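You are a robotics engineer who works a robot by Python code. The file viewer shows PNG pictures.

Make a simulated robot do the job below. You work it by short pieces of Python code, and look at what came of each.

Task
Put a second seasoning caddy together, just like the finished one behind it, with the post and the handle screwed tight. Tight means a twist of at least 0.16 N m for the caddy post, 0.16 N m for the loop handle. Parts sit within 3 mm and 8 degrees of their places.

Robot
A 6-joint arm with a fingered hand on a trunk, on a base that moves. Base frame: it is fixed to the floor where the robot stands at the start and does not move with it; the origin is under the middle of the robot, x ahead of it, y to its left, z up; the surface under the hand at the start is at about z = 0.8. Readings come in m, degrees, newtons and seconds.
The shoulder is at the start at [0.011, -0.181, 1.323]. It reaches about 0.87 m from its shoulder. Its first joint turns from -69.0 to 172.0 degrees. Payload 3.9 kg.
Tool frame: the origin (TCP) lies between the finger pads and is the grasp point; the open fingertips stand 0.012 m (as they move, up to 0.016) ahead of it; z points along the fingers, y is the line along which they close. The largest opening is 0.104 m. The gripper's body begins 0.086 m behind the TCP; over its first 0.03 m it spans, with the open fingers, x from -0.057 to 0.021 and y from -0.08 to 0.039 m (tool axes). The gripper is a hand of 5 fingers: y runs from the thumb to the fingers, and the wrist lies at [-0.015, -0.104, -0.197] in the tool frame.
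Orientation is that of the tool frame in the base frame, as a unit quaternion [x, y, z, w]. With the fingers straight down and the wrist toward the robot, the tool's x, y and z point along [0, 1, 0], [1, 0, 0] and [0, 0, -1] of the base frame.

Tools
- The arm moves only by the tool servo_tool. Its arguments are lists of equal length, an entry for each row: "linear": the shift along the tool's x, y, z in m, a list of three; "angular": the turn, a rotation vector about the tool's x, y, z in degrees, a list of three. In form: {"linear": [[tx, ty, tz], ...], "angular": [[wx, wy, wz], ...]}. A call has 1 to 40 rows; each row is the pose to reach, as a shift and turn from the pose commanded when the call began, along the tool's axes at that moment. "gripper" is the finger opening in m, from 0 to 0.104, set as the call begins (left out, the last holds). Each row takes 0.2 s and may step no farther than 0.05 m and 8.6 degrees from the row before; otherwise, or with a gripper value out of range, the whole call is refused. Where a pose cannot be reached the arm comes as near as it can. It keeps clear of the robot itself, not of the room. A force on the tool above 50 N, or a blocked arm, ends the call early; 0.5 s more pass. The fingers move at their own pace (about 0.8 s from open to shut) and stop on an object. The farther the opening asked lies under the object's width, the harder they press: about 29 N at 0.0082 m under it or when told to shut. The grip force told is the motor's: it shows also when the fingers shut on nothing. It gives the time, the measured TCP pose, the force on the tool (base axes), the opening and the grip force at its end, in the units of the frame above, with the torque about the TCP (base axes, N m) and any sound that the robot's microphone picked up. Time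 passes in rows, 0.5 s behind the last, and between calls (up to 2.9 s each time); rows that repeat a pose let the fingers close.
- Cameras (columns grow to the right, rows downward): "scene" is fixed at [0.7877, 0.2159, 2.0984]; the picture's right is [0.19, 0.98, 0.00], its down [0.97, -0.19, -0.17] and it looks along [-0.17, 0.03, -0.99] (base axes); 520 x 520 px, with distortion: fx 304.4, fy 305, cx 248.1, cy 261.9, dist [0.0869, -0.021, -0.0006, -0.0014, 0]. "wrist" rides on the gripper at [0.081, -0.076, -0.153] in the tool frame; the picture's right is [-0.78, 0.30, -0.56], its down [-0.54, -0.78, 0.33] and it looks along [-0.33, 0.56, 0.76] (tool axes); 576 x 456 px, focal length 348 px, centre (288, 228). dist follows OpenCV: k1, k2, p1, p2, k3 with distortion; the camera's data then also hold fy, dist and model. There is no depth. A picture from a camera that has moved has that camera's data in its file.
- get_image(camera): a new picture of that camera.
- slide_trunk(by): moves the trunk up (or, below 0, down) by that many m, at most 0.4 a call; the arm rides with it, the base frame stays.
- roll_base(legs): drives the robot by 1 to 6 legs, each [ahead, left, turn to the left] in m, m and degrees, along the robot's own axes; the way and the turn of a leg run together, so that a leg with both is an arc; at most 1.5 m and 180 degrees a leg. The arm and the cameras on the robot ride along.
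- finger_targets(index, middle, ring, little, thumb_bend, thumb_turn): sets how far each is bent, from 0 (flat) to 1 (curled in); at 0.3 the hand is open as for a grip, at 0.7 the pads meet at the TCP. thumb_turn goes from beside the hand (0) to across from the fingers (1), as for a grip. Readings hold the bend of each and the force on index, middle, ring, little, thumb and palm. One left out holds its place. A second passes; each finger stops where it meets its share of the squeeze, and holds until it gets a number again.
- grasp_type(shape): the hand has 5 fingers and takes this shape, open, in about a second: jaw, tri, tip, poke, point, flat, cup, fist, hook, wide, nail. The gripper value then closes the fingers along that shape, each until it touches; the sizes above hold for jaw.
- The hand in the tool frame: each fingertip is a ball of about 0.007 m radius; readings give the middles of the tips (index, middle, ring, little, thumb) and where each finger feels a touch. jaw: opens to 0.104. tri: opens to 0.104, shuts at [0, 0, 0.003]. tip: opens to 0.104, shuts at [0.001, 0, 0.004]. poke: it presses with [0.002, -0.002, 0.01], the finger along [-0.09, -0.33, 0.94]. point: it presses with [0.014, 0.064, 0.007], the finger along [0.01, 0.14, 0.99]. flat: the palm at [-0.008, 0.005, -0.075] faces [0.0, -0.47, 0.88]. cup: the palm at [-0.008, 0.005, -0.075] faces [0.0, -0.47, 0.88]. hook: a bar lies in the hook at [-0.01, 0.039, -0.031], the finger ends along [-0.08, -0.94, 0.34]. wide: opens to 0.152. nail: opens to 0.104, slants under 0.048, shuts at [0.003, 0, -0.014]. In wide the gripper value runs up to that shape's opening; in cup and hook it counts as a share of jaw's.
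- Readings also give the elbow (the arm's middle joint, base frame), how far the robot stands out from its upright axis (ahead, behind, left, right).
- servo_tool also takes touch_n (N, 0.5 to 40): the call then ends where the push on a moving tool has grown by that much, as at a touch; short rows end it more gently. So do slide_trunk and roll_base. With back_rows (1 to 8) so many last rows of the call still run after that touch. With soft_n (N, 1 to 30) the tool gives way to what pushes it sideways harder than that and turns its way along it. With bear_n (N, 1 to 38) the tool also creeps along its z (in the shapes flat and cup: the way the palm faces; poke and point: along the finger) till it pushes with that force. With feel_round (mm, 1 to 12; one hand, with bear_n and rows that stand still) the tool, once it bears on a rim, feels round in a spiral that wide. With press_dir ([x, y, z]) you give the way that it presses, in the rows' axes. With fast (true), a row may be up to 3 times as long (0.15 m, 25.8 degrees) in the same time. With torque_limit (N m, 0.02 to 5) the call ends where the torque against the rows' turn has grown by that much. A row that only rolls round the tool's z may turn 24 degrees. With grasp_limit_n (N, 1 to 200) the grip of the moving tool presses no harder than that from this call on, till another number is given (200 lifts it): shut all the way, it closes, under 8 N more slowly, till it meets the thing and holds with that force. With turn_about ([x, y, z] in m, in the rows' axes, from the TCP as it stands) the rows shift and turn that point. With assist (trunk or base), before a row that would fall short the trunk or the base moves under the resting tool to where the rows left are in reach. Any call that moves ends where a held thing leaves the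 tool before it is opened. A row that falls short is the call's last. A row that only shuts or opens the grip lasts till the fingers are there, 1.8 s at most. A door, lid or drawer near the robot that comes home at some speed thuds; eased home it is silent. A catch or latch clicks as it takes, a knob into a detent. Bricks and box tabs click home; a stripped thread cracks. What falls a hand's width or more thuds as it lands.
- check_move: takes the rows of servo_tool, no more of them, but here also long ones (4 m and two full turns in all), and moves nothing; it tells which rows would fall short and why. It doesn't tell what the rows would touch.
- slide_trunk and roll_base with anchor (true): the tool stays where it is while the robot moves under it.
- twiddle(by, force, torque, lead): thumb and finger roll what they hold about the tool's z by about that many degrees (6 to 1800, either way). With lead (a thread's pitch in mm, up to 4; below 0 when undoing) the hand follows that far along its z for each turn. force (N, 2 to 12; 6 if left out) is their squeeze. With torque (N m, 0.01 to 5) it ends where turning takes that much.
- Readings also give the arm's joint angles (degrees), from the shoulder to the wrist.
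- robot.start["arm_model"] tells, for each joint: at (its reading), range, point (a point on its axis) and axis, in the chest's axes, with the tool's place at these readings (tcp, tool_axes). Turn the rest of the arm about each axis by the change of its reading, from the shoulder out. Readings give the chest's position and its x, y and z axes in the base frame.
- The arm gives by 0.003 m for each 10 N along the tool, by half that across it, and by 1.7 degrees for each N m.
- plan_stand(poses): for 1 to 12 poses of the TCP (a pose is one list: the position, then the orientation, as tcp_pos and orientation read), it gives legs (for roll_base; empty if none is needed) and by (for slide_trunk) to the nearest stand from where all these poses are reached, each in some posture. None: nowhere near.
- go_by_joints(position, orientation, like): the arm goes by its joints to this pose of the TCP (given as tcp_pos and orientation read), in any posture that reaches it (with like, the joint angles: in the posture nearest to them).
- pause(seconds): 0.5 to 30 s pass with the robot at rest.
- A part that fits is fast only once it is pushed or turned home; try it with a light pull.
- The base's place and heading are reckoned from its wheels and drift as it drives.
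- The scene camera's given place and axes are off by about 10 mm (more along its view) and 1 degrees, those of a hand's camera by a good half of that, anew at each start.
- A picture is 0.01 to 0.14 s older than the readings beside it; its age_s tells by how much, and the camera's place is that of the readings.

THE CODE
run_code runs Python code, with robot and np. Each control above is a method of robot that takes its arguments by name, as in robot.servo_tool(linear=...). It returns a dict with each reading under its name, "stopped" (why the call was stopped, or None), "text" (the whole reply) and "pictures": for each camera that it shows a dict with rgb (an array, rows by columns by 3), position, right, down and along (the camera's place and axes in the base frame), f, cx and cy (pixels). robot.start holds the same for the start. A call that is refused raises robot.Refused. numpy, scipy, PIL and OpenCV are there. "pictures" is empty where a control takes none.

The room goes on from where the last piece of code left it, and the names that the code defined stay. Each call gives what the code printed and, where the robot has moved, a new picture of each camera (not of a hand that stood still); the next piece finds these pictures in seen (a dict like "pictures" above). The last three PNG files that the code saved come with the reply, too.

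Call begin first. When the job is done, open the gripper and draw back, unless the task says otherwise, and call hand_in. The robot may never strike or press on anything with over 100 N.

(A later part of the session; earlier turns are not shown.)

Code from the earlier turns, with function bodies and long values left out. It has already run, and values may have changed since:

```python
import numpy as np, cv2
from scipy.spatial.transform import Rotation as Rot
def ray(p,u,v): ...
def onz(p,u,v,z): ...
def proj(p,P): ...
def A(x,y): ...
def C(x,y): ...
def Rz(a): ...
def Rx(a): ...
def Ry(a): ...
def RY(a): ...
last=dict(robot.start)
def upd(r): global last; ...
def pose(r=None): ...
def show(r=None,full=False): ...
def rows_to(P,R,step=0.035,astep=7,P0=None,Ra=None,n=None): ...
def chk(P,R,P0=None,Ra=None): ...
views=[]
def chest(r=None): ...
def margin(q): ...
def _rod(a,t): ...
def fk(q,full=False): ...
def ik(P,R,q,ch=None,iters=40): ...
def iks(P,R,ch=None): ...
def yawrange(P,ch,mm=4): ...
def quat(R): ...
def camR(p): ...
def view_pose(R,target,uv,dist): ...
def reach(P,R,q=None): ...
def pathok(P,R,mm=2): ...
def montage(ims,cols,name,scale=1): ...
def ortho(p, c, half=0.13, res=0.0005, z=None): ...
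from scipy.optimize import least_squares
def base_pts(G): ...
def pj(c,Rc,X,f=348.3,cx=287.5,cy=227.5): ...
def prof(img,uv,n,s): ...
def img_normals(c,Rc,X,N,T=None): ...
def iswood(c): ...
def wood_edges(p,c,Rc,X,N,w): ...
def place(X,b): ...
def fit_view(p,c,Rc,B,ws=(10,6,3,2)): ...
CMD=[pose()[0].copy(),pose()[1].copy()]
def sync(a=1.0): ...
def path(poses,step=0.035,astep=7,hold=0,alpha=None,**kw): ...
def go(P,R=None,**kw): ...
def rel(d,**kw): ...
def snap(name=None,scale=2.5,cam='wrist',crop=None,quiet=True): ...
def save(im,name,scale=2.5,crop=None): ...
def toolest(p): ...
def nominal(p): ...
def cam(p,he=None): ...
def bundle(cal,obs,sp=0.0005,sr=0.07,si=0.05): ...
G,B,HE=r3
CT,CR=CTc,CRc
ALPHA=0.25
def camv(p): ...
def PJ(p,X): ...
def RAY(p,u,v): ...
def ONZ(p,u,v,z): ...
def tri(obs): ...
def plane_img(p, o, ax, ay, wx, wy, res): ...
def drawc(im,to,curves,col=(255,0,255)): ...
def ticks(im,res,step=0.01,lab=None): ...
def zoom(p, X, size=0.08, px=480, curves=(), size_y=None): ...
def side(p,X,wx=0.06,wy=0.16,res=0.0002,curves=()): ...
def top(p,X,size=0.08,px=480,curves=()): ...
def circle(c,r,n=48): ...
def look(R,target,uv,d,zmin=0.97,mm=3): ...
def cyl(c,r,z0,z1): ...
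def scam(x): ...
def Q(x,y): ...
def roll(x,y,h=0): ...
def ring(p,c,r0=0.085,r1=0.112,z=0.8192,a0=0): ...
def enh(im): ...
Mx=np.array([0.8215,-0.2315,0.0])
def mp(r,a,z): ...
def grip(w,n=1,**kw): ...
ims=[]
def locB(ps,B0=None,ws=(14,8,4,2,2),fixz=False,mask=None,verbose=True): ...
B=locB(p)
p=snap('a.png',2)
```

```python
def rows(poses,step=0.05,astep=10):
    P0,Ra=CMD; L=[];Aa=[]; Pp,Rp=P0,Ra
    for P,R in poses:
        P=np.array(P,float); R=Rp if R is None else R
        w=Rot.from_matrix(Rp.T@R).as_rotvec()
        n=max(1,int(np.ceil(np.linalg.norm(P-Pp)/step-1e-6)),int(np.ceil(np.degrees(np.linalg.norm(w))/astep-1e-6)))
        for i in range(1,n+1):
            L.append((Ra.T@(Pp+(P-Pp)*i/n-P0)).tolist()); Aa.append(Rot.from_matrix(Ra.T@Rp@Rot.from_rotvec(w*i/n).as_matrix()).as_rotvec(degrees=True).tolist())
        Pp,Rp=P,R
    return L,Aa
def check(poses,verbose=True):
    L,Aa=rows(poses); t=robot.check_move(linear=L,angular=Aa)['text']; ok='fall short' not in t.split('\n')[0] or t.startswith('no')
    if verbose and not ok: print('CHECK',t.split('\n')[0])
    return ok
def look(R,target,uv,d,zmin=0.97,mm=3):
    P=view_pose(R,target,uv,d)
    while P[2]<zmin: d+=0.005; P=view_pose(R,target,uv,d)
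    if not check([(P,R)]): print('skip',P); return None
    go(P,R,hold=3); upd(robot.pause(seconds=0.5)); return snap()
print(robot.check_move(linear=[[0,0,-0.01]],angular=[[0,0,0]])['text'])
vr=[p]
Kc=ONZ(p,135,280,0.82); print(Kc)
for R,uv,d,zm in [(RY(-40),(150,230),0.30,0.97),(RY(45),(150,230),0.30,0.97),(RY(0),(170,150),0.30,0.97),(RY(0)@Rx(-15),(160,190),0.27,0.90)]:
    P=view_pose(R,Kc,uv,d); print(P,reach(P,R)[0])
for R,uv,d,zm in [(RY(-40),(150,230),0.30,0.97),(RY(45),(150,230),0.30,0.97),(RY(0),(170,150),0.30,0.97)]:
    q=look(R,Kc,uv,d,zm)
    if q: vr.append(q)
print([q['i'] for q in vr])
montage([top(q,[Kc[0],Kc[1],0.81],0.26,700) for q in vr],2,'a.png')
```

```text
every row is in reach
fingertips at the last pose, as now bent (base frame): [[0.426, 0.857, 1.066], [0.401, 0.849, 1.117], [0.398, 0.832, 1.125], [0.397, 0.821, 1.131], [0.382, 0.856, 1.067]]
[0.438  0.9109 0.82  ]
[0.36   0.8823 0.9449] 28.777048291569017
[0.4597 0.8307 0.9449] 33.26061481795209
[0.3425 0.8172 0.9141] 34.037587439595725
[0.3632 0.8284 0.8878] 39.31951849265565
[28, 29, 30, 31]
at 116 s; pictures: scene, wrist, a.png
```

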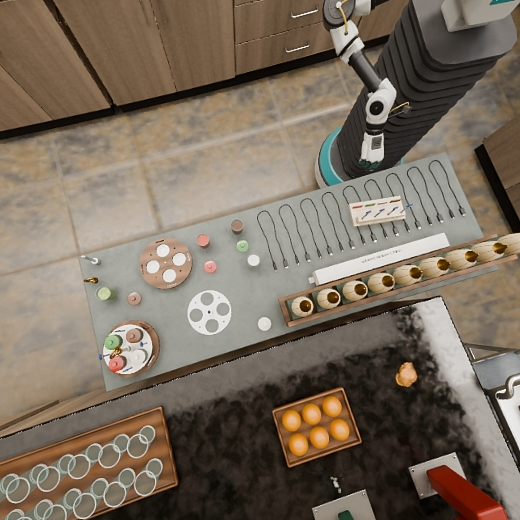

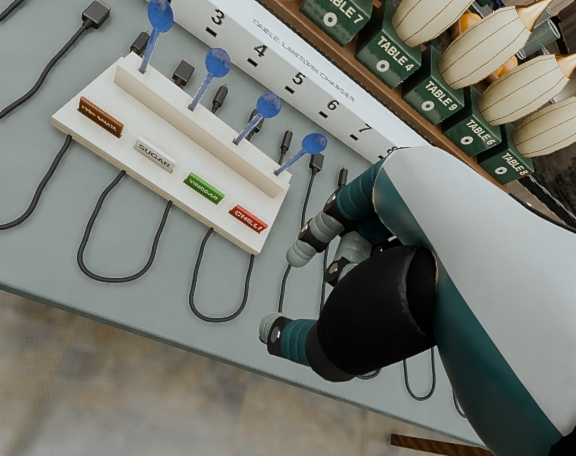

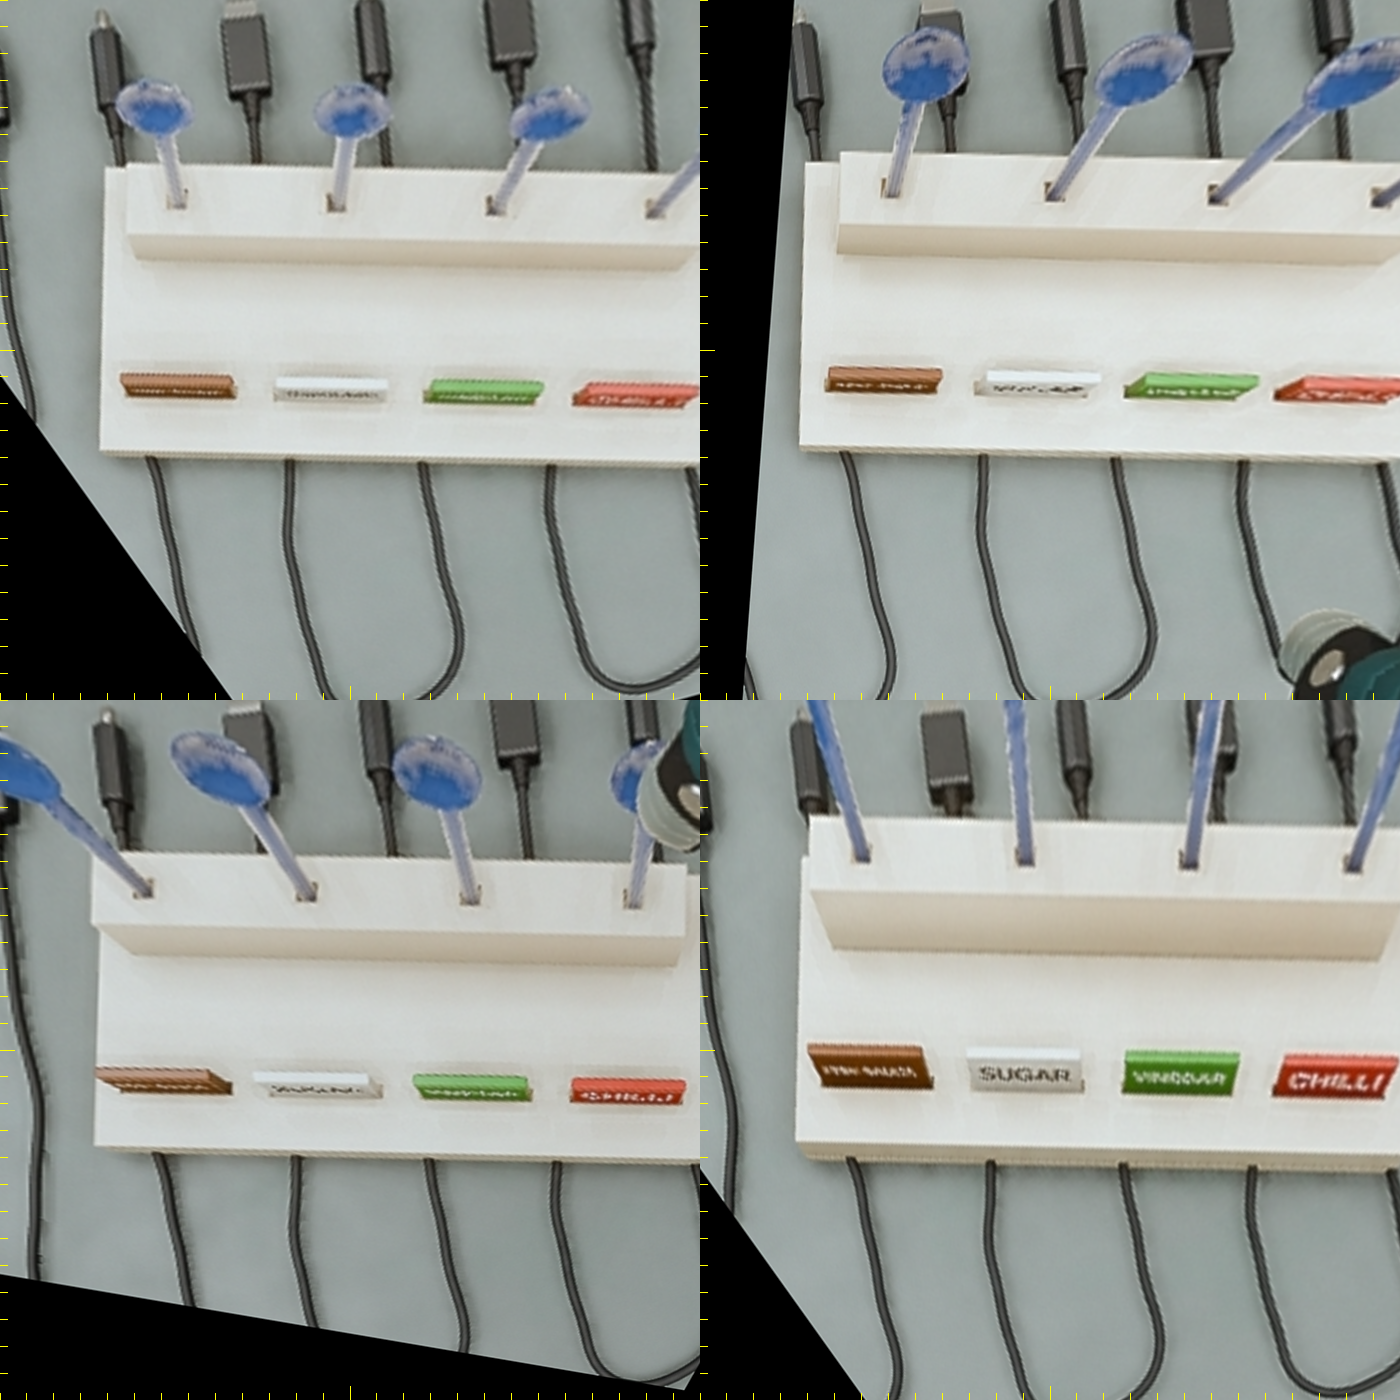

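```python
def o2uv(p,c,size,px,xy):
    res=size/px; X=np.array([c[0]-(xy[1]-(px-1)/2)*res,c[1]-(xy[0]-(px-1)/2)*res,c[2]]); return PJ(p,X)[0]
def otri(vs,c,size,px,pts):
    return tri([(p,o2uv(p,c,size,px,xy)) for p,xy in zip(vs,pts) if xy is not None])
c=[Kc[0],Kc[1],0.81]
for n,pts in dict(FL=[(100,450),(99,445),(94,445),(96,441)],BL=[(105,168),(105,163),None,(103,157)],blkFL=[(127,234),(137,224),(91,225),(110,189)],blkBL=[(127,164),(140,152),(92,152),(110,116)],wL=[(277,381),(288,375),(254,378),(267,354)],wR=[(389,385),(401,379),(367,382),(381,356)],bowl2=[(353,111),(443,72),(220,71)],hole2=[(336,203),(354,192),(306,191),(325,158)],hole1=[(177,200),(191,187),(143,187),(161,153)],hole4=[(656,208),(682,198),(633,199),(654,165)],bowl1=[(154,108),(226,64),(15,67)],bowl3=[(550,113),(660,77),(438,73)],rL=[None,None,(574,384),(585,360)],bL=[(121,378),(128,372),(96,375),(108,350)]).items():
    print(n,*otri(vr,c,0.26,700,pts))
```

```text
FL [0.4012 1.0034 0.8143] [[0.4, -1.5], [1.0, 0.6], [-0.7, -0.0], [-0.1, 0.4]]
BL [0.5039 1.001  0.8155] [[0.3, -0.8], [1.2, 0.6], [-0.7, -0.0]]
blkFL [0.4707 0.9899 0.8397] [[-0.0, -1.4], [2.0, 0.6], [-0.1, -0.2], [-0.7, 0.5]]
blkBL [0.4945 0.9894 0.8405] [[0.4, -1.2], [1.2, 0.5], [-0.4, -0.4], [-0.3, 0.7]]
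wL [0.4218 0.9381 0.8313] [[-0.0, -1.0], [0.6, 1.0], [0.3, -0.0], [0.1, 0.2]]
wR [0.4203 0.8989 0.8318] [[-0.1, -1.1], [0.9, 0.8], [0.4, -0.1], [-0.3, 0.3]]
bowl2 [0.4773 0.916  0.9101] [[-0.0, -1.0], [0.7, 0.6], [-0.4, 0.3]]
hole2 [0.4815 0.9175 0.8398] [[0.4, -1.2], [0.8, 0.4], [-0.7, -0.1], [-0.3, 0.3]]
hole1 [0.4827 0.9723 0.8402] [[0.6, -1.6], [1.1, 0.8], [-0.7, -0.3], [-0.1, 0.6]]
hole4 [0.4793 0.8073 0.8397] [[0.3, -0.8], [0.5, 0.5], [-0.1, 0.1], [-0.4, 0.0]]
bowl1 [0.4807 0.971  0.9065] [[1.5, -1.1], [-0.0, 2.0], [-0.5, -0.4]]
bowl3 [0.4767 0.8609 0.9097] [[0.1, -0.7], [0.4, 0.0], [-0.8, 0.4]]
rL [0.4199 0.8277 0.8309] [[0.2, -0.6], [0.2, 0.4]]
bL [0.423  0.9932 0.8311] [[-0.1, -1.2], [1.2, 1.0], [0.3, -0.2], [-0.0, 0.5]]
at 116 s; pictures: none, as the robot has not moved
```

```python
vs=[]
for R,T,uv,d,zm in [(RY(-80),[0.479,0.971,0.9],(220,120),0.22,0.965),(RY(70),[0.479,0.86,0.88],(120,250),0.25,0.975),(RY(80)@Rx(-15),[0.479,0.807,0.9],(200,160),0.2,0.955)]:
    P=view_pose(R,T,uv,d); print(P,P+R@CT,reach(P,R)[0])
    go([CMD[0][0],CMD[0][1],1.0])
    if check([([P[0],P[1],1.0],R)]): go([P[0],P[1],1.0],R)
    else: continue
    q=look(R,T,uv,d,zm)
    if q: vs.append(q)
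go([CMD[0][0],CMD[0][1],1.0])
montage([q['rgb'][:400,:400] for q in vs],3,'a.png',1.25); print([q['i'] for q in vs])
```

```text
[0.3912 1.0305 0.9091] [0.4549 1.1205 1.0596] 1.5144894308899737
  [sync] stopped: None dev 0.0258 0.2
CHECK would fall short: row 5, 6, 7, 8 (row 5: the arm would meet the robot's body; short by 0.012 m and 4.0 degrees; no clear posture reaches the last pose from here; it does with the base 0.0 m ahead and 0.1 to the left; it does with the tool turned by [12.0, -9.0, 0.0] degrees about the base axes; with assist the robot looks for a place from which the rows are in reach)
[0.5548 0.8298 0.9664] [0.4547 0.7838 1.1169] -1
  [sync] stopped: None dev 0.0245 0.0
CHECK would fall short: row 8 (row 8: the arm is stretched; short by 0.028 m and 7.0 degrees; the last pose is in reach with the trunk moved by -0.2 m; with assist the robot looks for a place from which the rows are in reach)
[0.5436 0.752  0.8988] [0.4467 0.6535 1.0241] -1
  [sync] stopped: None dev 0.0243 0.1
CHECK would fall short: row 7, 8, 9 (row 7: the arm is stretched; short by 0.01 m and 3.0 degrees; no clear posture reaches the last pose from here; it does with the base 0.071 m ahead and -0.071 to the left and the trunk moved by -0.3; with assist the robot looks for a place from which the rows are in reach)
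  [sync] stopped: None dev 0.0243 0.1
Traceback (most recent call last):
  File "code31", line 11, in <module>
    montage([q['rgb'][:400,:400] for q in vs],3,'a.png',1.25); print([q['i'] for q in vs])
    ~~~~~~~^^^^^^^^^^^^^^^^^^^^^^^^^^^^^^^^^^^^^^^^^^^^^^^^^^
  File "code10", line 10, in montage
    h,w=ims[0].shape[:2]; rows=-(-len(ims)//cols); M=np.zeros((rows*h,cols*w,3),np.uint8)
        ~~~^^^
IndexError: list index out of range
at 118 s; pictures: scene, wrist
```

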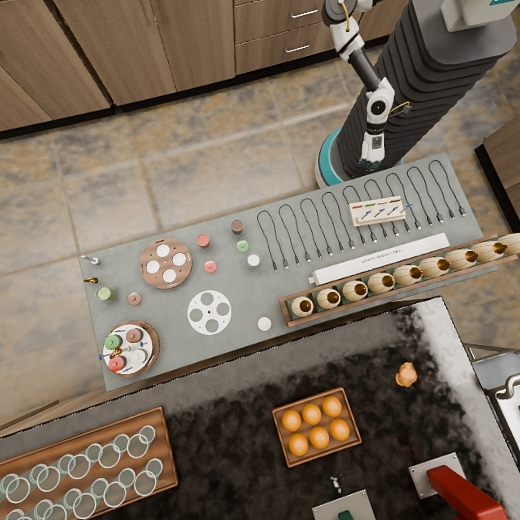

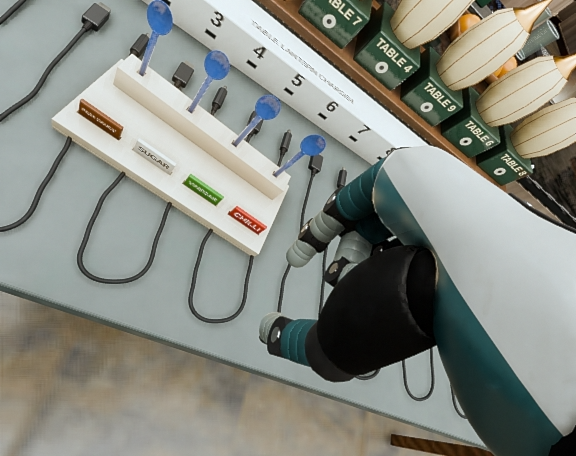

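```python
print(last['text'])
print(robot.check_move(linear=[[0,0,-0.03]],angular=[[0,0,0]])['text'])
```

```text
clock: 118.1
tcp_pos: [0.3014, 0.8144, 0.9757]
orientation: [0.709, 0.706, -0.001, 0.0]
contact_force: [0.3, 0.2, 0.2]
moment: [0.01, 0.02, -0.03]
gripper_width: 0.0256
grip_force: 0.1
shape: tip
bend: [0.58, 0.93, 0.95, 0.96, 0.6, 1.0]
finger forces: [0.0, 0.0, 0.0, 0.0, 0.0, 0.0]
fingertips: [[-0.0006, 0.0217, 0.0038], [-0.0084, -0.0046, -0.047], [-0.0255, -0.0063, -0.0545], [-0.0364, -0.0074, -0.0617], [-0.0017, -0.023, 0.0031]]
joint angles: [-34.9, 76.4, 0.0, 123.8, 26.5, -42.1, 55.8]
elbow: [-0.0822, 0.6974, 1.273]
out of reach, approached as far as the arm can: row 1 (row 1: the arm can't take that pose from this posture; short by 0.025 m and 0.0 degrees)
joints allow a turn about the tool's z of: [90.0, 0.0]
trunk travel left (down, up): [-0.455, 0.002]
robot x, y, heading: [-0.0827, 1.1957, 0.5]
stands out: [0.42, 0.289, 0.284, 0.583]
chest position: [-0.108, 1.1933, 1.3511]
chest axes: [[0.9999, 0.0129, 0.0002], [-0.0129, 0.9999, 0.0038], [-0.0001, -0.0038, 1.0]]
would fall short: row 1 (row 1: the arm can't take that pose from this posture; short by 0.03 m and 0.0 degrees; the last pose is in reach with the trunk moved by -0.4 m; with assist the robot looks for a place from which the rows are in reach)
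fingertips at the last pose, as now bent (base frame): [[0.326, 0.815, 1.001], [0.3, 0.807, 1.052], [0.297, 0.79, 1.06], [0.296, 0.779, 1.067], [0.281, 0.814, 1.002]]
at 118 s; pictures: scene, wrist
```

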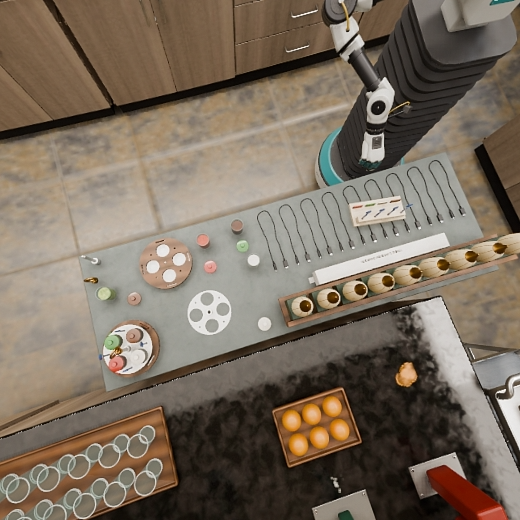

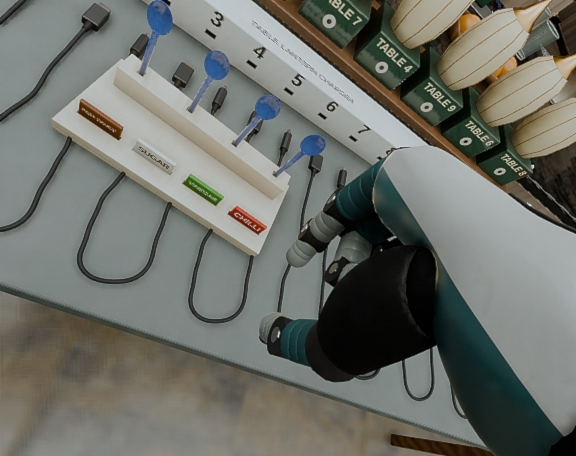

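```python
class NoReach(Exception): pass
def notes(r):
    keys=('clock','tcp_pos','orientation','contact_force','moment','gripper_width','grip_force','shape','bend','finger forces','fingertips','joint angles','elbow','trunk travel','robot x','stands out','chest','joints allow')
    return [l for l in r['text'].split('\n') if not l.startswith(keys)]
def path(poses,step=0.035,astep=7,hold=0,alpha=None,chk=True,**kw):
    poses=[(np.array(P,float),R) for P,R in poses]
    if chk and not check(poses): raise NoReach()
    L,Aa=rows(poses,step,astep)
    Pp=poses[-1][0]; Rp=CMD[1]
    for P,R in poses:
        if R is not None: Rp=R
    L+=[L[-1]]*hold; Aa+=[Aa[-1]]*hold
    r=upd(robot.servo_tool(linear=L,angular=Aa,**kw))
    CMD[0],CMD[1]=Pp.copy(),Rp.copy()
    Pm,Rm=pose(); dev=np.linalg.norm(Pm-Pp); adev=np.degrees(Rot.from_matrix(Rm@Rp.T).magnitude())
    n=notes(r)
    if n: print('  >>',n)
    if r['stopped'] or 'bear_n' in kw or 'soft_n' in kw or dev>0.005 or adev>1.5:
        print('  [sync] stopped:',r['stopped'],'dev %.4f %.1f'%(dev,adev)); sync(1)
    else: sync(ALPHA if alpha is None else alpha)
    return r
go([0.40,0.85,0.98],RY(0)); go([0.41,0.87,1.0])
vs=[]
for R,T,uv,d,zm in [(RY(-65),[0.479,0.916,0.9],(220,120),0.22,0.965),(RY(65),[0.479,0.971,0.9],(170,200),0.2,0.975),(RY(70)@Rx(-12),[0.479,0.916,0.9],(200,160),0.2,0.965)]:
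    q=look(R,T,uv,d,zm)
    if q: vs.append(q); show()
    go([0.41,0.87,1.0],RY(0))
if vs: montage([q['rgb'][:400,:400] for q in vs],3,'a.png',1.25); print([q['i'] for q in vs])
```

```text
CHECK would fall short: row 5, 6, 7 (row 5: the arm would meet the robot's body; short by 0.014 m and 7.0 degrees; another posture of the arm reaches the last pose; with assist the robot looks for a place from which the rows are in reach)
skip [0.3562 1.001  0.9672]
  >> ['mean force: [-0.26, -0.17, -0.35]']
t 125.4 P [0.5262 0.8977 0.978 ] rpy [ 0.2  0.  65.2] F [-0.5, -0.2, -0.2] M [0.02, 0.04, -0.01] w 0.0256 g 0.1 stop None
CHECK would fall short: row 7, 8 (row 7: the arm is stretched; short by 0.003 m and 1.0 degrees; the last pose is in reach with the trunk moved by -0.15 m; with assist the robot looks for a place from which the rows are in reach)
skip [0.505  0.781  0.9671]
[32]
at 129 s; pictures: scene, wrist, a.png
```

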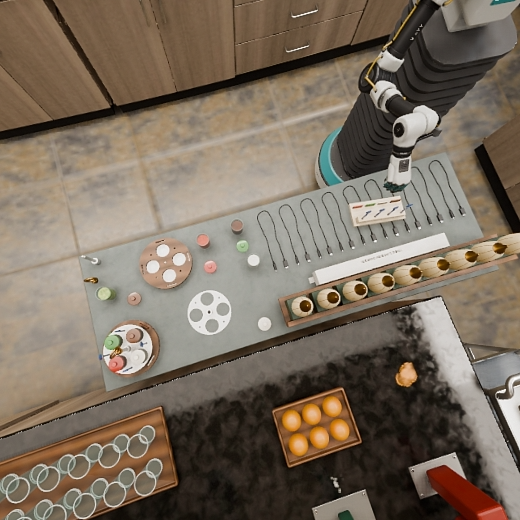

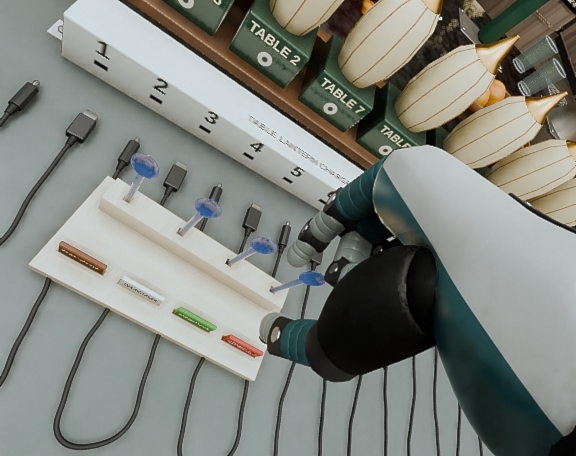

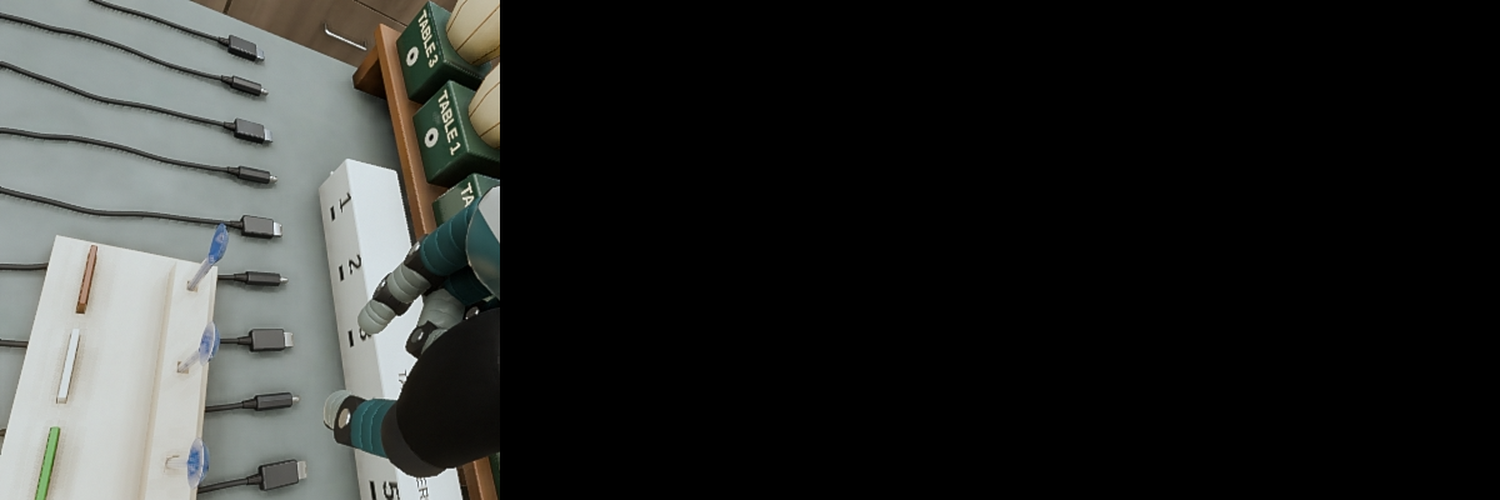

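```python
ims=[side(views[i],X,0.05,0.11,0.0002) for i,X in ((32,[0.480,0.9715,0.88]),(32,[0.479,0.917,0.88]),(31,[0.479,0.917,0.88]),(31,[0.479,0.862,0.88]),(29,[0.478,0.807,0.88]),(30,[0.48,0.9715,0.88]))]
montage(ims,6,'a.png')
ims=[top(views[32],[0.421,0.9185-0.055*k,0.8313],0.06,480) for k in (-1,0,1)]
montage(ims,3,'b.png')
```

```text
at 129 s; pictures: a.png, b.png
```

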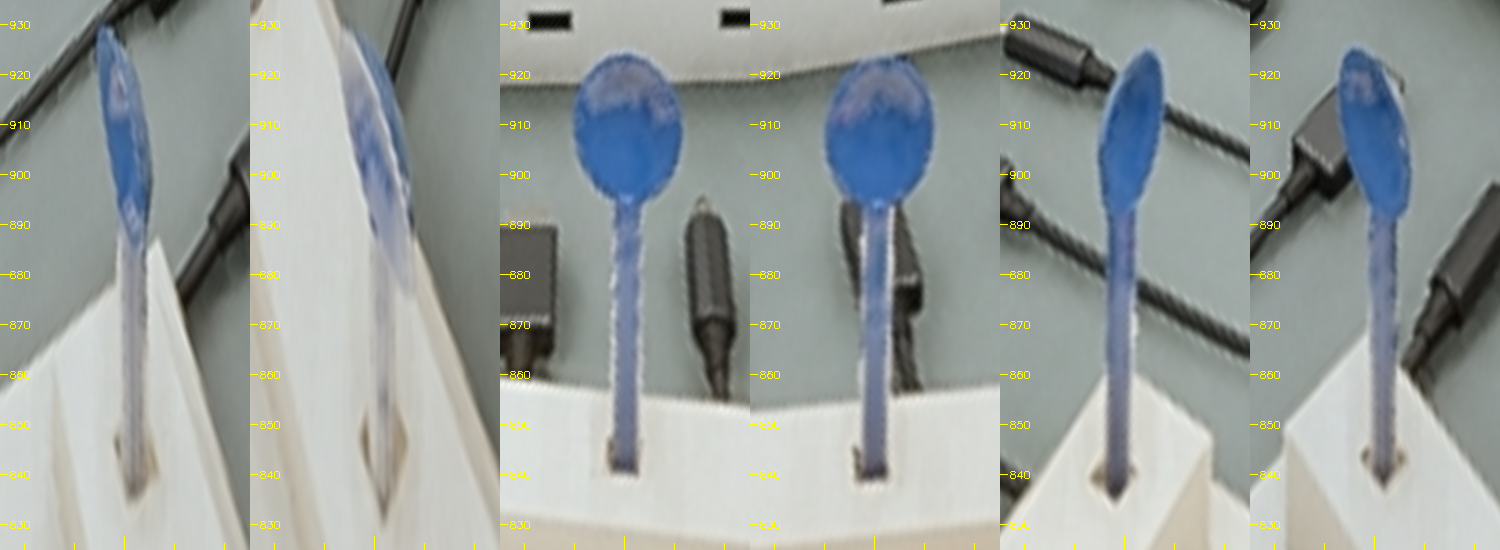

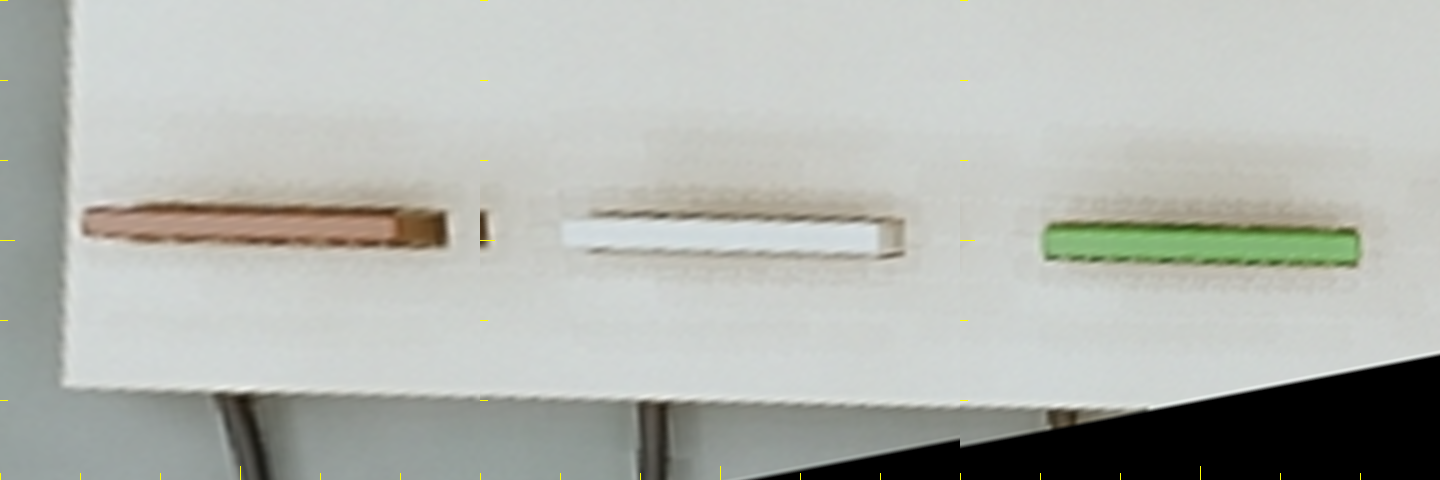

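```python
def notes(r):
    keys=('clock','tcp_pos','orientation','contact_force','moment','gripper_width','grip_force','shape','bend','finger forces','fingertips','joint angles','elbow','trunk travel','robot x','stands out','chest','joints allow','mean force')
    return [l for l in r['text'].split('\n') if not l.startswith(keys)]
TL,TT,TH=0.0395,0.004,0.027
def boxcurves(c,R,L=TL,T=TT,H=TH):
    # c: middle of the top face; R: x = normal (thickness), y = length, z = up
    V=lambda a,b,h: np.array(c)+R@[a*T/2,b*L/2,-h*H]
    out=[np.array([V(-1,-1,h),V(1,-1,h),V(1,1,h),V(-1,1,h),V(-1,-1,h)]) for h in (0,1)]
    out+=[np.array([V(a,b,0),V(a,b,1)]) for a in (-1,1) for b in (-1,1)]
    return out
tags=dict(brown=[0.4228,0.9735,0.8313],white=[0.4215,0.9185,0.8313],green=[0.4203,0.8635,0.8313],red=[0.419,0.8085,0.8313]); tyaw=-1.35
upd(robot.grasp_type(shape='tri')); grip(0.022)
T=np.array(tags['green']); Rg=RY(tyaw)@Rx(-3.5)
path([([T[0]-0.01,T[1],0.96],Rg),([T[0]-0.005,T[1],0.90],Rg)],hold=1)
go([T[0],T[1],0.852],Rg,touch_n=3,hold=2); show(); print(last['fingertips'])
p=snap()
montage([zoom(p,T,0.08,600,boxcurves(T,Rz(tyaw),H=0.017)),zoom(p,[0.46,T[1],0.89],0.16,600)],2,'a.png')
```

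```text
t 135.6 P [0.4213 0.8643 0.852 ] rpy [-0.2 -3.2 -1.3] F [-0.8, 0.1, 0.4] M [-0.03, 0.03, 0.03] w 0.022 g 0.0 stop None
[[0.0085, 0.0179, 0.0047], [-0.0091, 0.0181, 0.0039], [-0.0254, -0.0073, -0.0562], [-0.0366, -0.0078, -0.062], [-0.0003, -0.0189, 0.0038]]
at 136 s; pictures: scene, wrist, a.png
```

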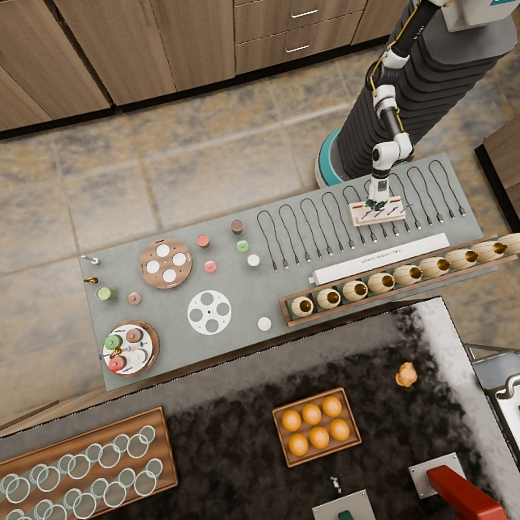

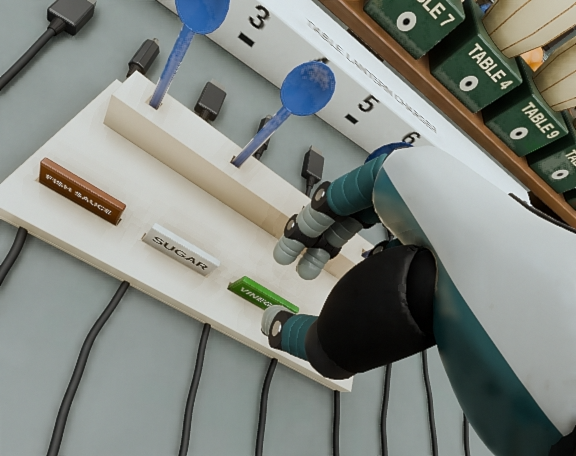

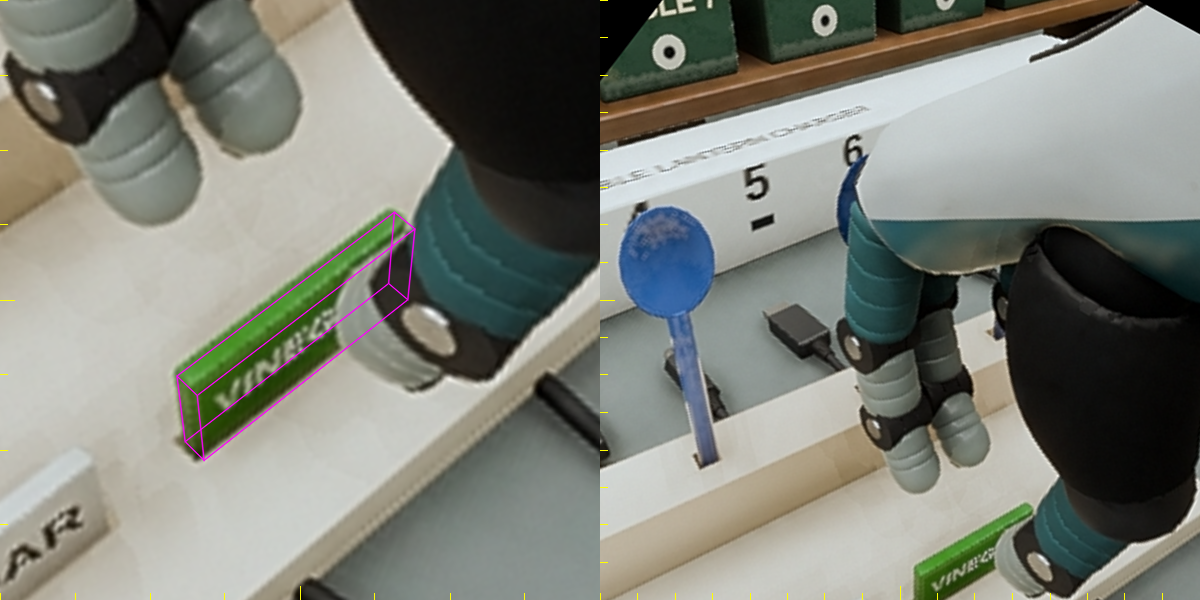

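```python
def ff(): print('w',last['gripper_width'],'g',last['grip_force'],'ff',last['finger forces'],'tips',np.array(last['fingertips'])[[0,1,4]].tolist())
def meanF(s=0.6):
    r=upd(robot.pause(seconds=s)); return np.array(r.get('mean force',r['contact_force']))
go([T[0]+0.0003,T[1],0.8295],Rg,touch_n=3,hold=2); show()
p0=snap()
r=grip(0.0,n=3,grasp_limit_n=14); show(); ff(); print(notes(r)); print(meanF(), last.keys())
p=snap()
montage([zoom(q,T,0.08,600,boxcurves(T,Rz(tyaw),H=0.017)) for q in (p0,p)],2,'a.png')
```

```text
t 137.2 P [0.4205 0.864  0.8289] rpy [-0.2 -3.2 -1.3] F [-0.5, 0.0, -0.2] M [-0.03, 0.03, 0.01] w 0.022 g 0.1 stop None
t 139.3 P [0.4206 0.8639 0.8291] rpy [-0.2 -3.2 -1.3] F [0.5, -0.1, -0.2] M [0.01, 0.06, -0.03] w 0.0 g 14.4 stop None
w 0.0 g 14.4 ff [6.5, 6.7, 0.0, 0.0, 12.9, 0.0] tips [[0.0082, 0.0056, 0.0034], [-0.0081, 0.0058, 0.004], [0.0, -0.0079, 0.0028]]
['touch: [[0.0095, 0.0012, 0.0031], [-0.0074, 0.001, 0.0045], -, -, [0.0006, -0.0027, 0.0033]]']
[ 0.03 -0.1   0.1 ] dict_keys(['stopped', 'text', 'clock', 'tcp_pos', 'orientation', 'contact_force', 'mean force', 'moment', 'gripper_width', 'grip_force', 'shape', 'bend', 'finger forces', 'fingertips', 'touch', 'joint angles', 'elbow', 'trunk travel left (down, up)', 'robot x, y, heading', 'stands out', 'chest position', 'chest axes', 'pictures'])
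at 140 s; pictures: scene, wrist, a.png
```

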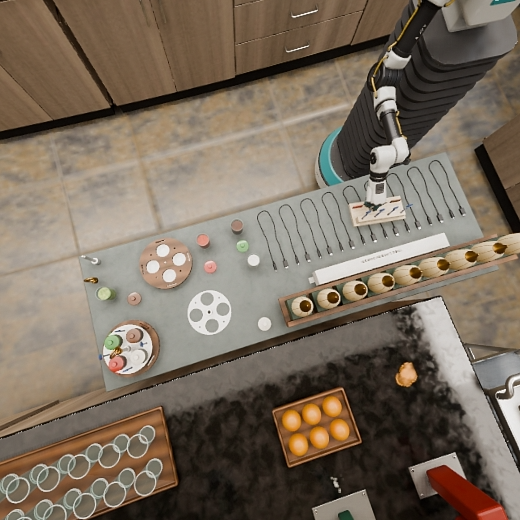

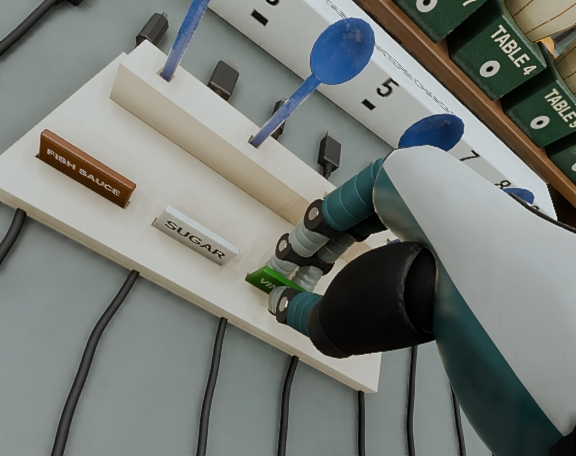

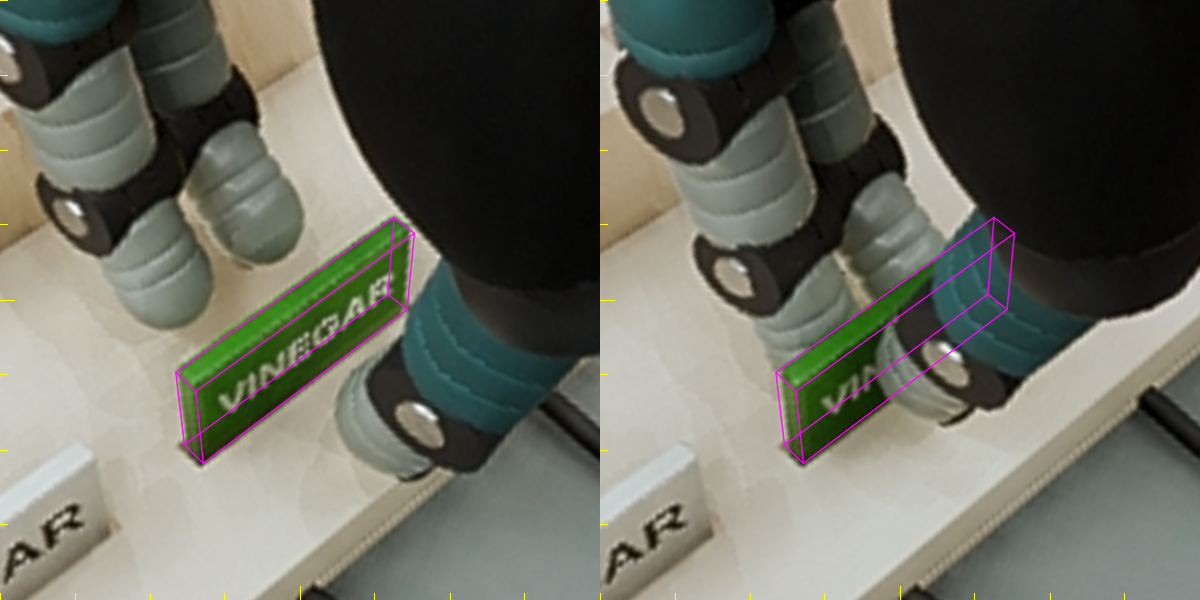

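```python
def TP(p):
    c,Rc=camv(p); R=Rc@CR.T; return c-R@CT,R
Pp,Rp=TP(p); held=dict(c=Rp.T@(T-Pp),R=Rp.T@Rz(tyaw)); print(held)
rel([0,0,0.02],step=0.004,hold=1); show(); ff()
p1=snap()
rel([-0.01,0,0.06],step=0.02); rel([0,0,0.09]); 
p2=snap(); ff()
def inworld(p,h=None):
    h=h or held; P,R=TP(p); return P+R@h['c'],R@h['R']
montage([zoom(q,inworld(q)[0]-[0,0,0.012],0.06,600,boxcurves(*inworld(q))) for q in (p1,p2)],2,'a.png')
```

```text
{'c': array([-0.    , -0.0003, -0.0024]), 'R': array([[-0.0008,  1.    , -0.0022],
       [ 0.9985,  0.0009,  0.0553],
       [ 0.0553, -0.0022, -0.9985]])}
  >> ['touch: [[0.0092, 0.0011, 0.0043], [-0.0084, 0.0007, 0.0034], -, -, [0.002, -0.0033, 0.0036]]']
t 141.3 P [0.4208 0.8632 0.8485] rpy [-0.1 -3.2 -1.3] F [0.0, 0.5, -0.1] M [-0.02, -0.01, -0.05] w 0.0 g 14.3 stop None
w 0.0 g 14.3 ff [6.5, 6.3, 0.0, 0.0, 12.8, 0.0] tips [[0.0082, 0.0056, 0.0034], [-0.0081, 0.0058, 0.004], [0.0009, -0.0082, 0.0031]]
  >> ['touch: [[0.0092, 0.001, 0.0041], [-0.0082, 0.0013, 0.0037], -, -, [0.0008, -0.0028, 0.0026]]']
  >> ['touch: [[0.0096, 0.0013, 0.0036], [-0.0076, 0.0011, 0.0039], -, -, [0.001, -0.0031, 0.0027]]']
w 0.0 g 14.4 ff [6.4, 6.3, 0.1, 0.1, 12.8, 0.0] tips [[0.0082, 0.0056, 0.0034], [-0.0081, 0.0058, 0.004], [0.0009, -0.0082, 0.0031]]
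at 144 s; pictures: scene, wrist, a.png
```

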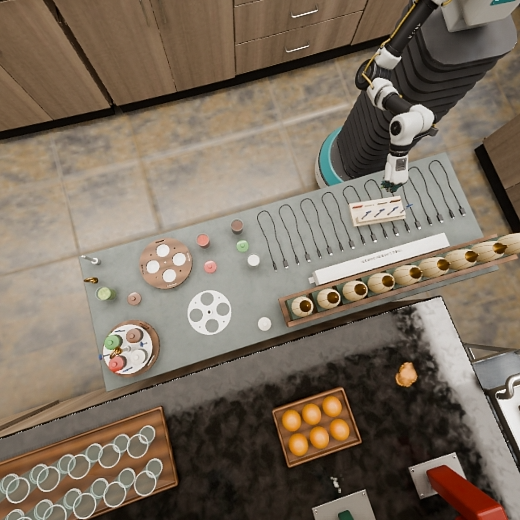

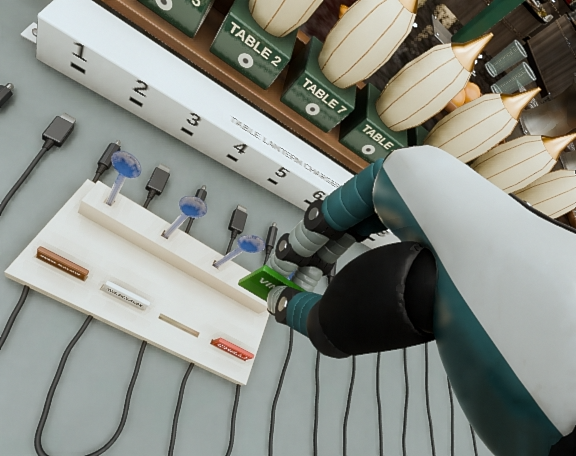

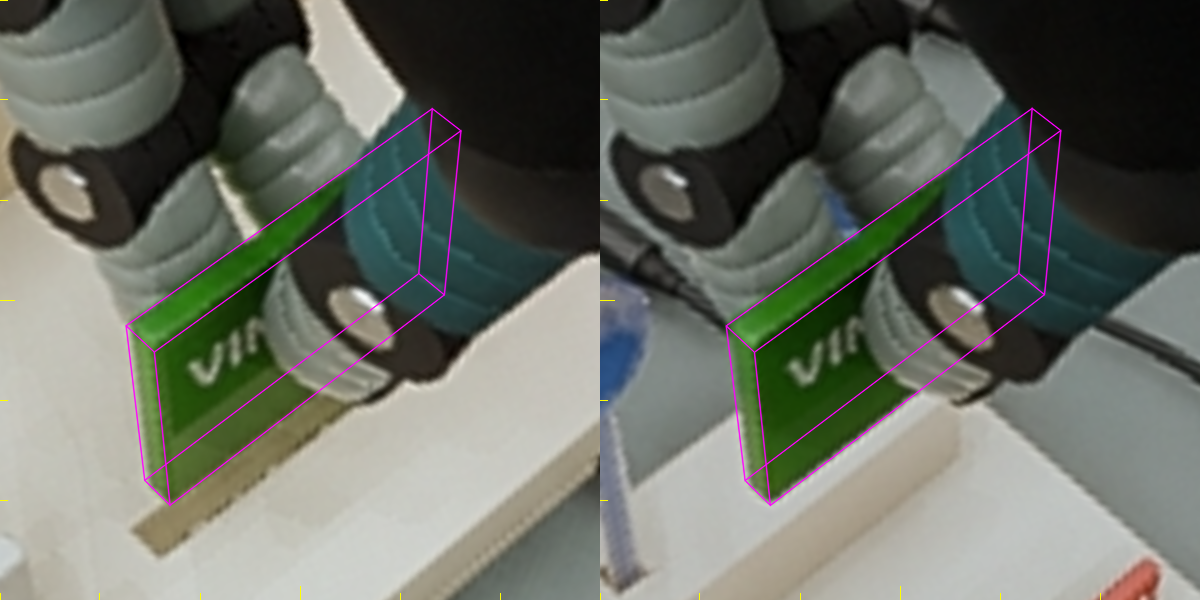

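```python
_notes=notes
def notes(r): return [l for l in _notes(r) if not l.startswith('touch:')]
rack_tags_ref=dict(tags)
roll(-0.06,0.28); show()
def slotpose(k,b=None):
    b=B if b is None else b; a=b[3]+90*k
    return np.array(b[:3])+Rz(a)@[G[5],0,0], Rz(a+180)   # x of the tag frame points inward (away from the thumb)
def tool_for(c,Rw,h=None):
    h=h or held; R=Rw@h['R'].T; return np.array(c)-R@h['c'],R
p=snap(); B=locB(p,ws=(20,14,8,4,2,2))
def basecurves(b):
    out=[]
    for k in range(4):
        out.append(circle(place(Rz(90*k)@[G[1],0,0],b),G[2])); out.append(circle(place(Rz(45+90*k)@[G[3],0,0],b),G[4],16))
        out.append(place(np.array([[G[5]+s*G[7],t*G[6],0] for s,t in ((-1,-1),(1,-1),(1,1),(-1,1),(-1,-1))])@Rz(90*k).T,b))
    return out
save(top(p,B[:3],0.24,600,basecurves(B)),'a.png',1)
```

```text
base [-0.0559, 0.2703, 1.3] None []
t 150.1 P [ 0.4345 -0.0612  0.998 ] rpy [-0.1 -3.6 -0.6] F [0.4, -0.7, -0.2] M [-0.02, 0.02, 0.0] w 0.0 g 14.7 stop None
locB [ 0.5154 -0.0491  0.8199  7.1273] n 250 inl 247 med 0.12
at 150 s; pictures: scene, wrist, a.png
```

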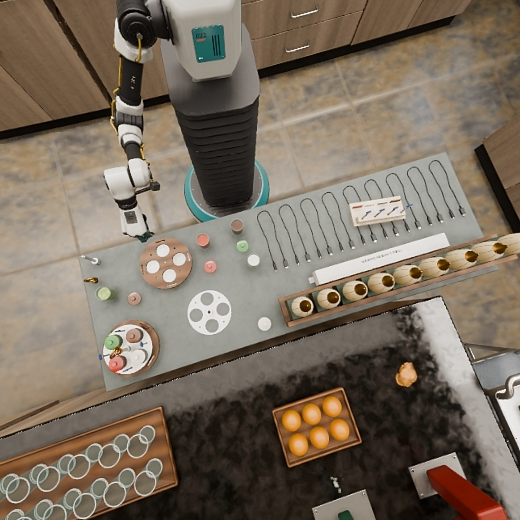

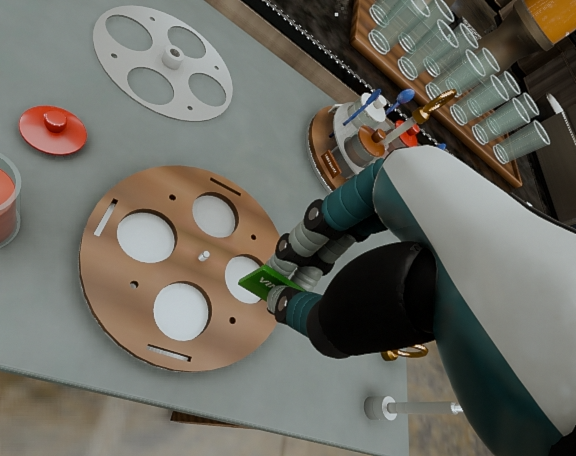

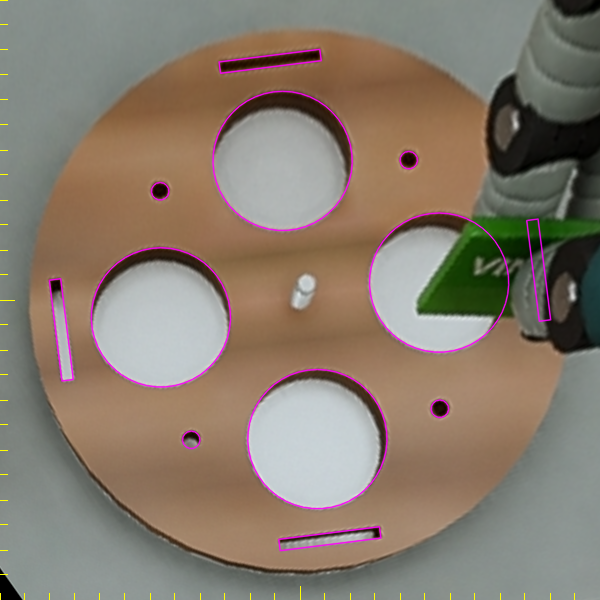

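```python
TH=0.0265
def servo_to(target_fn,iters=3,tol=0.0002,h=None,mask=None,verbose=True):
    # target_fn(b) gives the wanted world pose of the held part; corrects by relative moves
    global B
    for it in range(iters):
        p=snap(); b=locB(p,ws=(6,4,2,2),mask=mask,verbose=False); p['B']=b
        c,Rw=target_fn(b); Pt,Rt=tool_for(c,Rw,h); P,R=TP(p)
        d=Pt-P; dR=Rt@R.T; w=Rot.from_matrix(dR).as_rotvec(degrees=True)
        if verbose: print('  err mm',(d*1000).round(2),'deg',w.round(2),'B',b)
        if np.linalg.norm(d[:2])<tol and abs(d[2])<0.001 and np.abs(w).max()<0.4: break
        if it==iters-1: break
        go(CMD[0]+d,dR@CMD[1],hold=3,alpha=0)
    return p
def tagtarget(k,gap):
    def f(b):
        c,Rw=slotpose(k,b); return c+[0,0,TH+gap],Rw
    return f
Pt,Rt=tool_for(*tagtarget(2,0.004)(B))
path([(Pt+[0,0,0.05],Rt),(Pt+[0,0,0.01],Rt),(Pt,Rt)],hold=3)
p=servo_to(tagtarget(2,0.004),4)
save(zoom(p,slotpose(2,p['B'])[0]+[0,0,0.01],0.06,700,boxcurves(*inworld(p),H=TH)+[(c,(0,255,255)) for c in basecurves(p['B'])]),'a.png',1)
```

```text
err mm [0.69 0.34 1.62] deg [-0.27  0.33  0.14] B [ 0.5164 -0.0497  0.8192  6.9368]
  err mm [-0.83  0.5  -0.64] deg [ 0.25 -0.35  0.22] B [ 0.5157 -0.0504  0.8196  7.058 ]
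  err mm [-0.38  0.43 -0.46] deg [ 0.25  0.14 -0.29] B [ 0.5154 -0.05    0.8196  7.0017]
  err mm [-0.02 -0.89  0.33] deg [-0.38  0.23  0.16] B [ 0.5155 -0.0493  0.8195  6.8873]
at 155 s; pictures: scene, wrist, a.png
```

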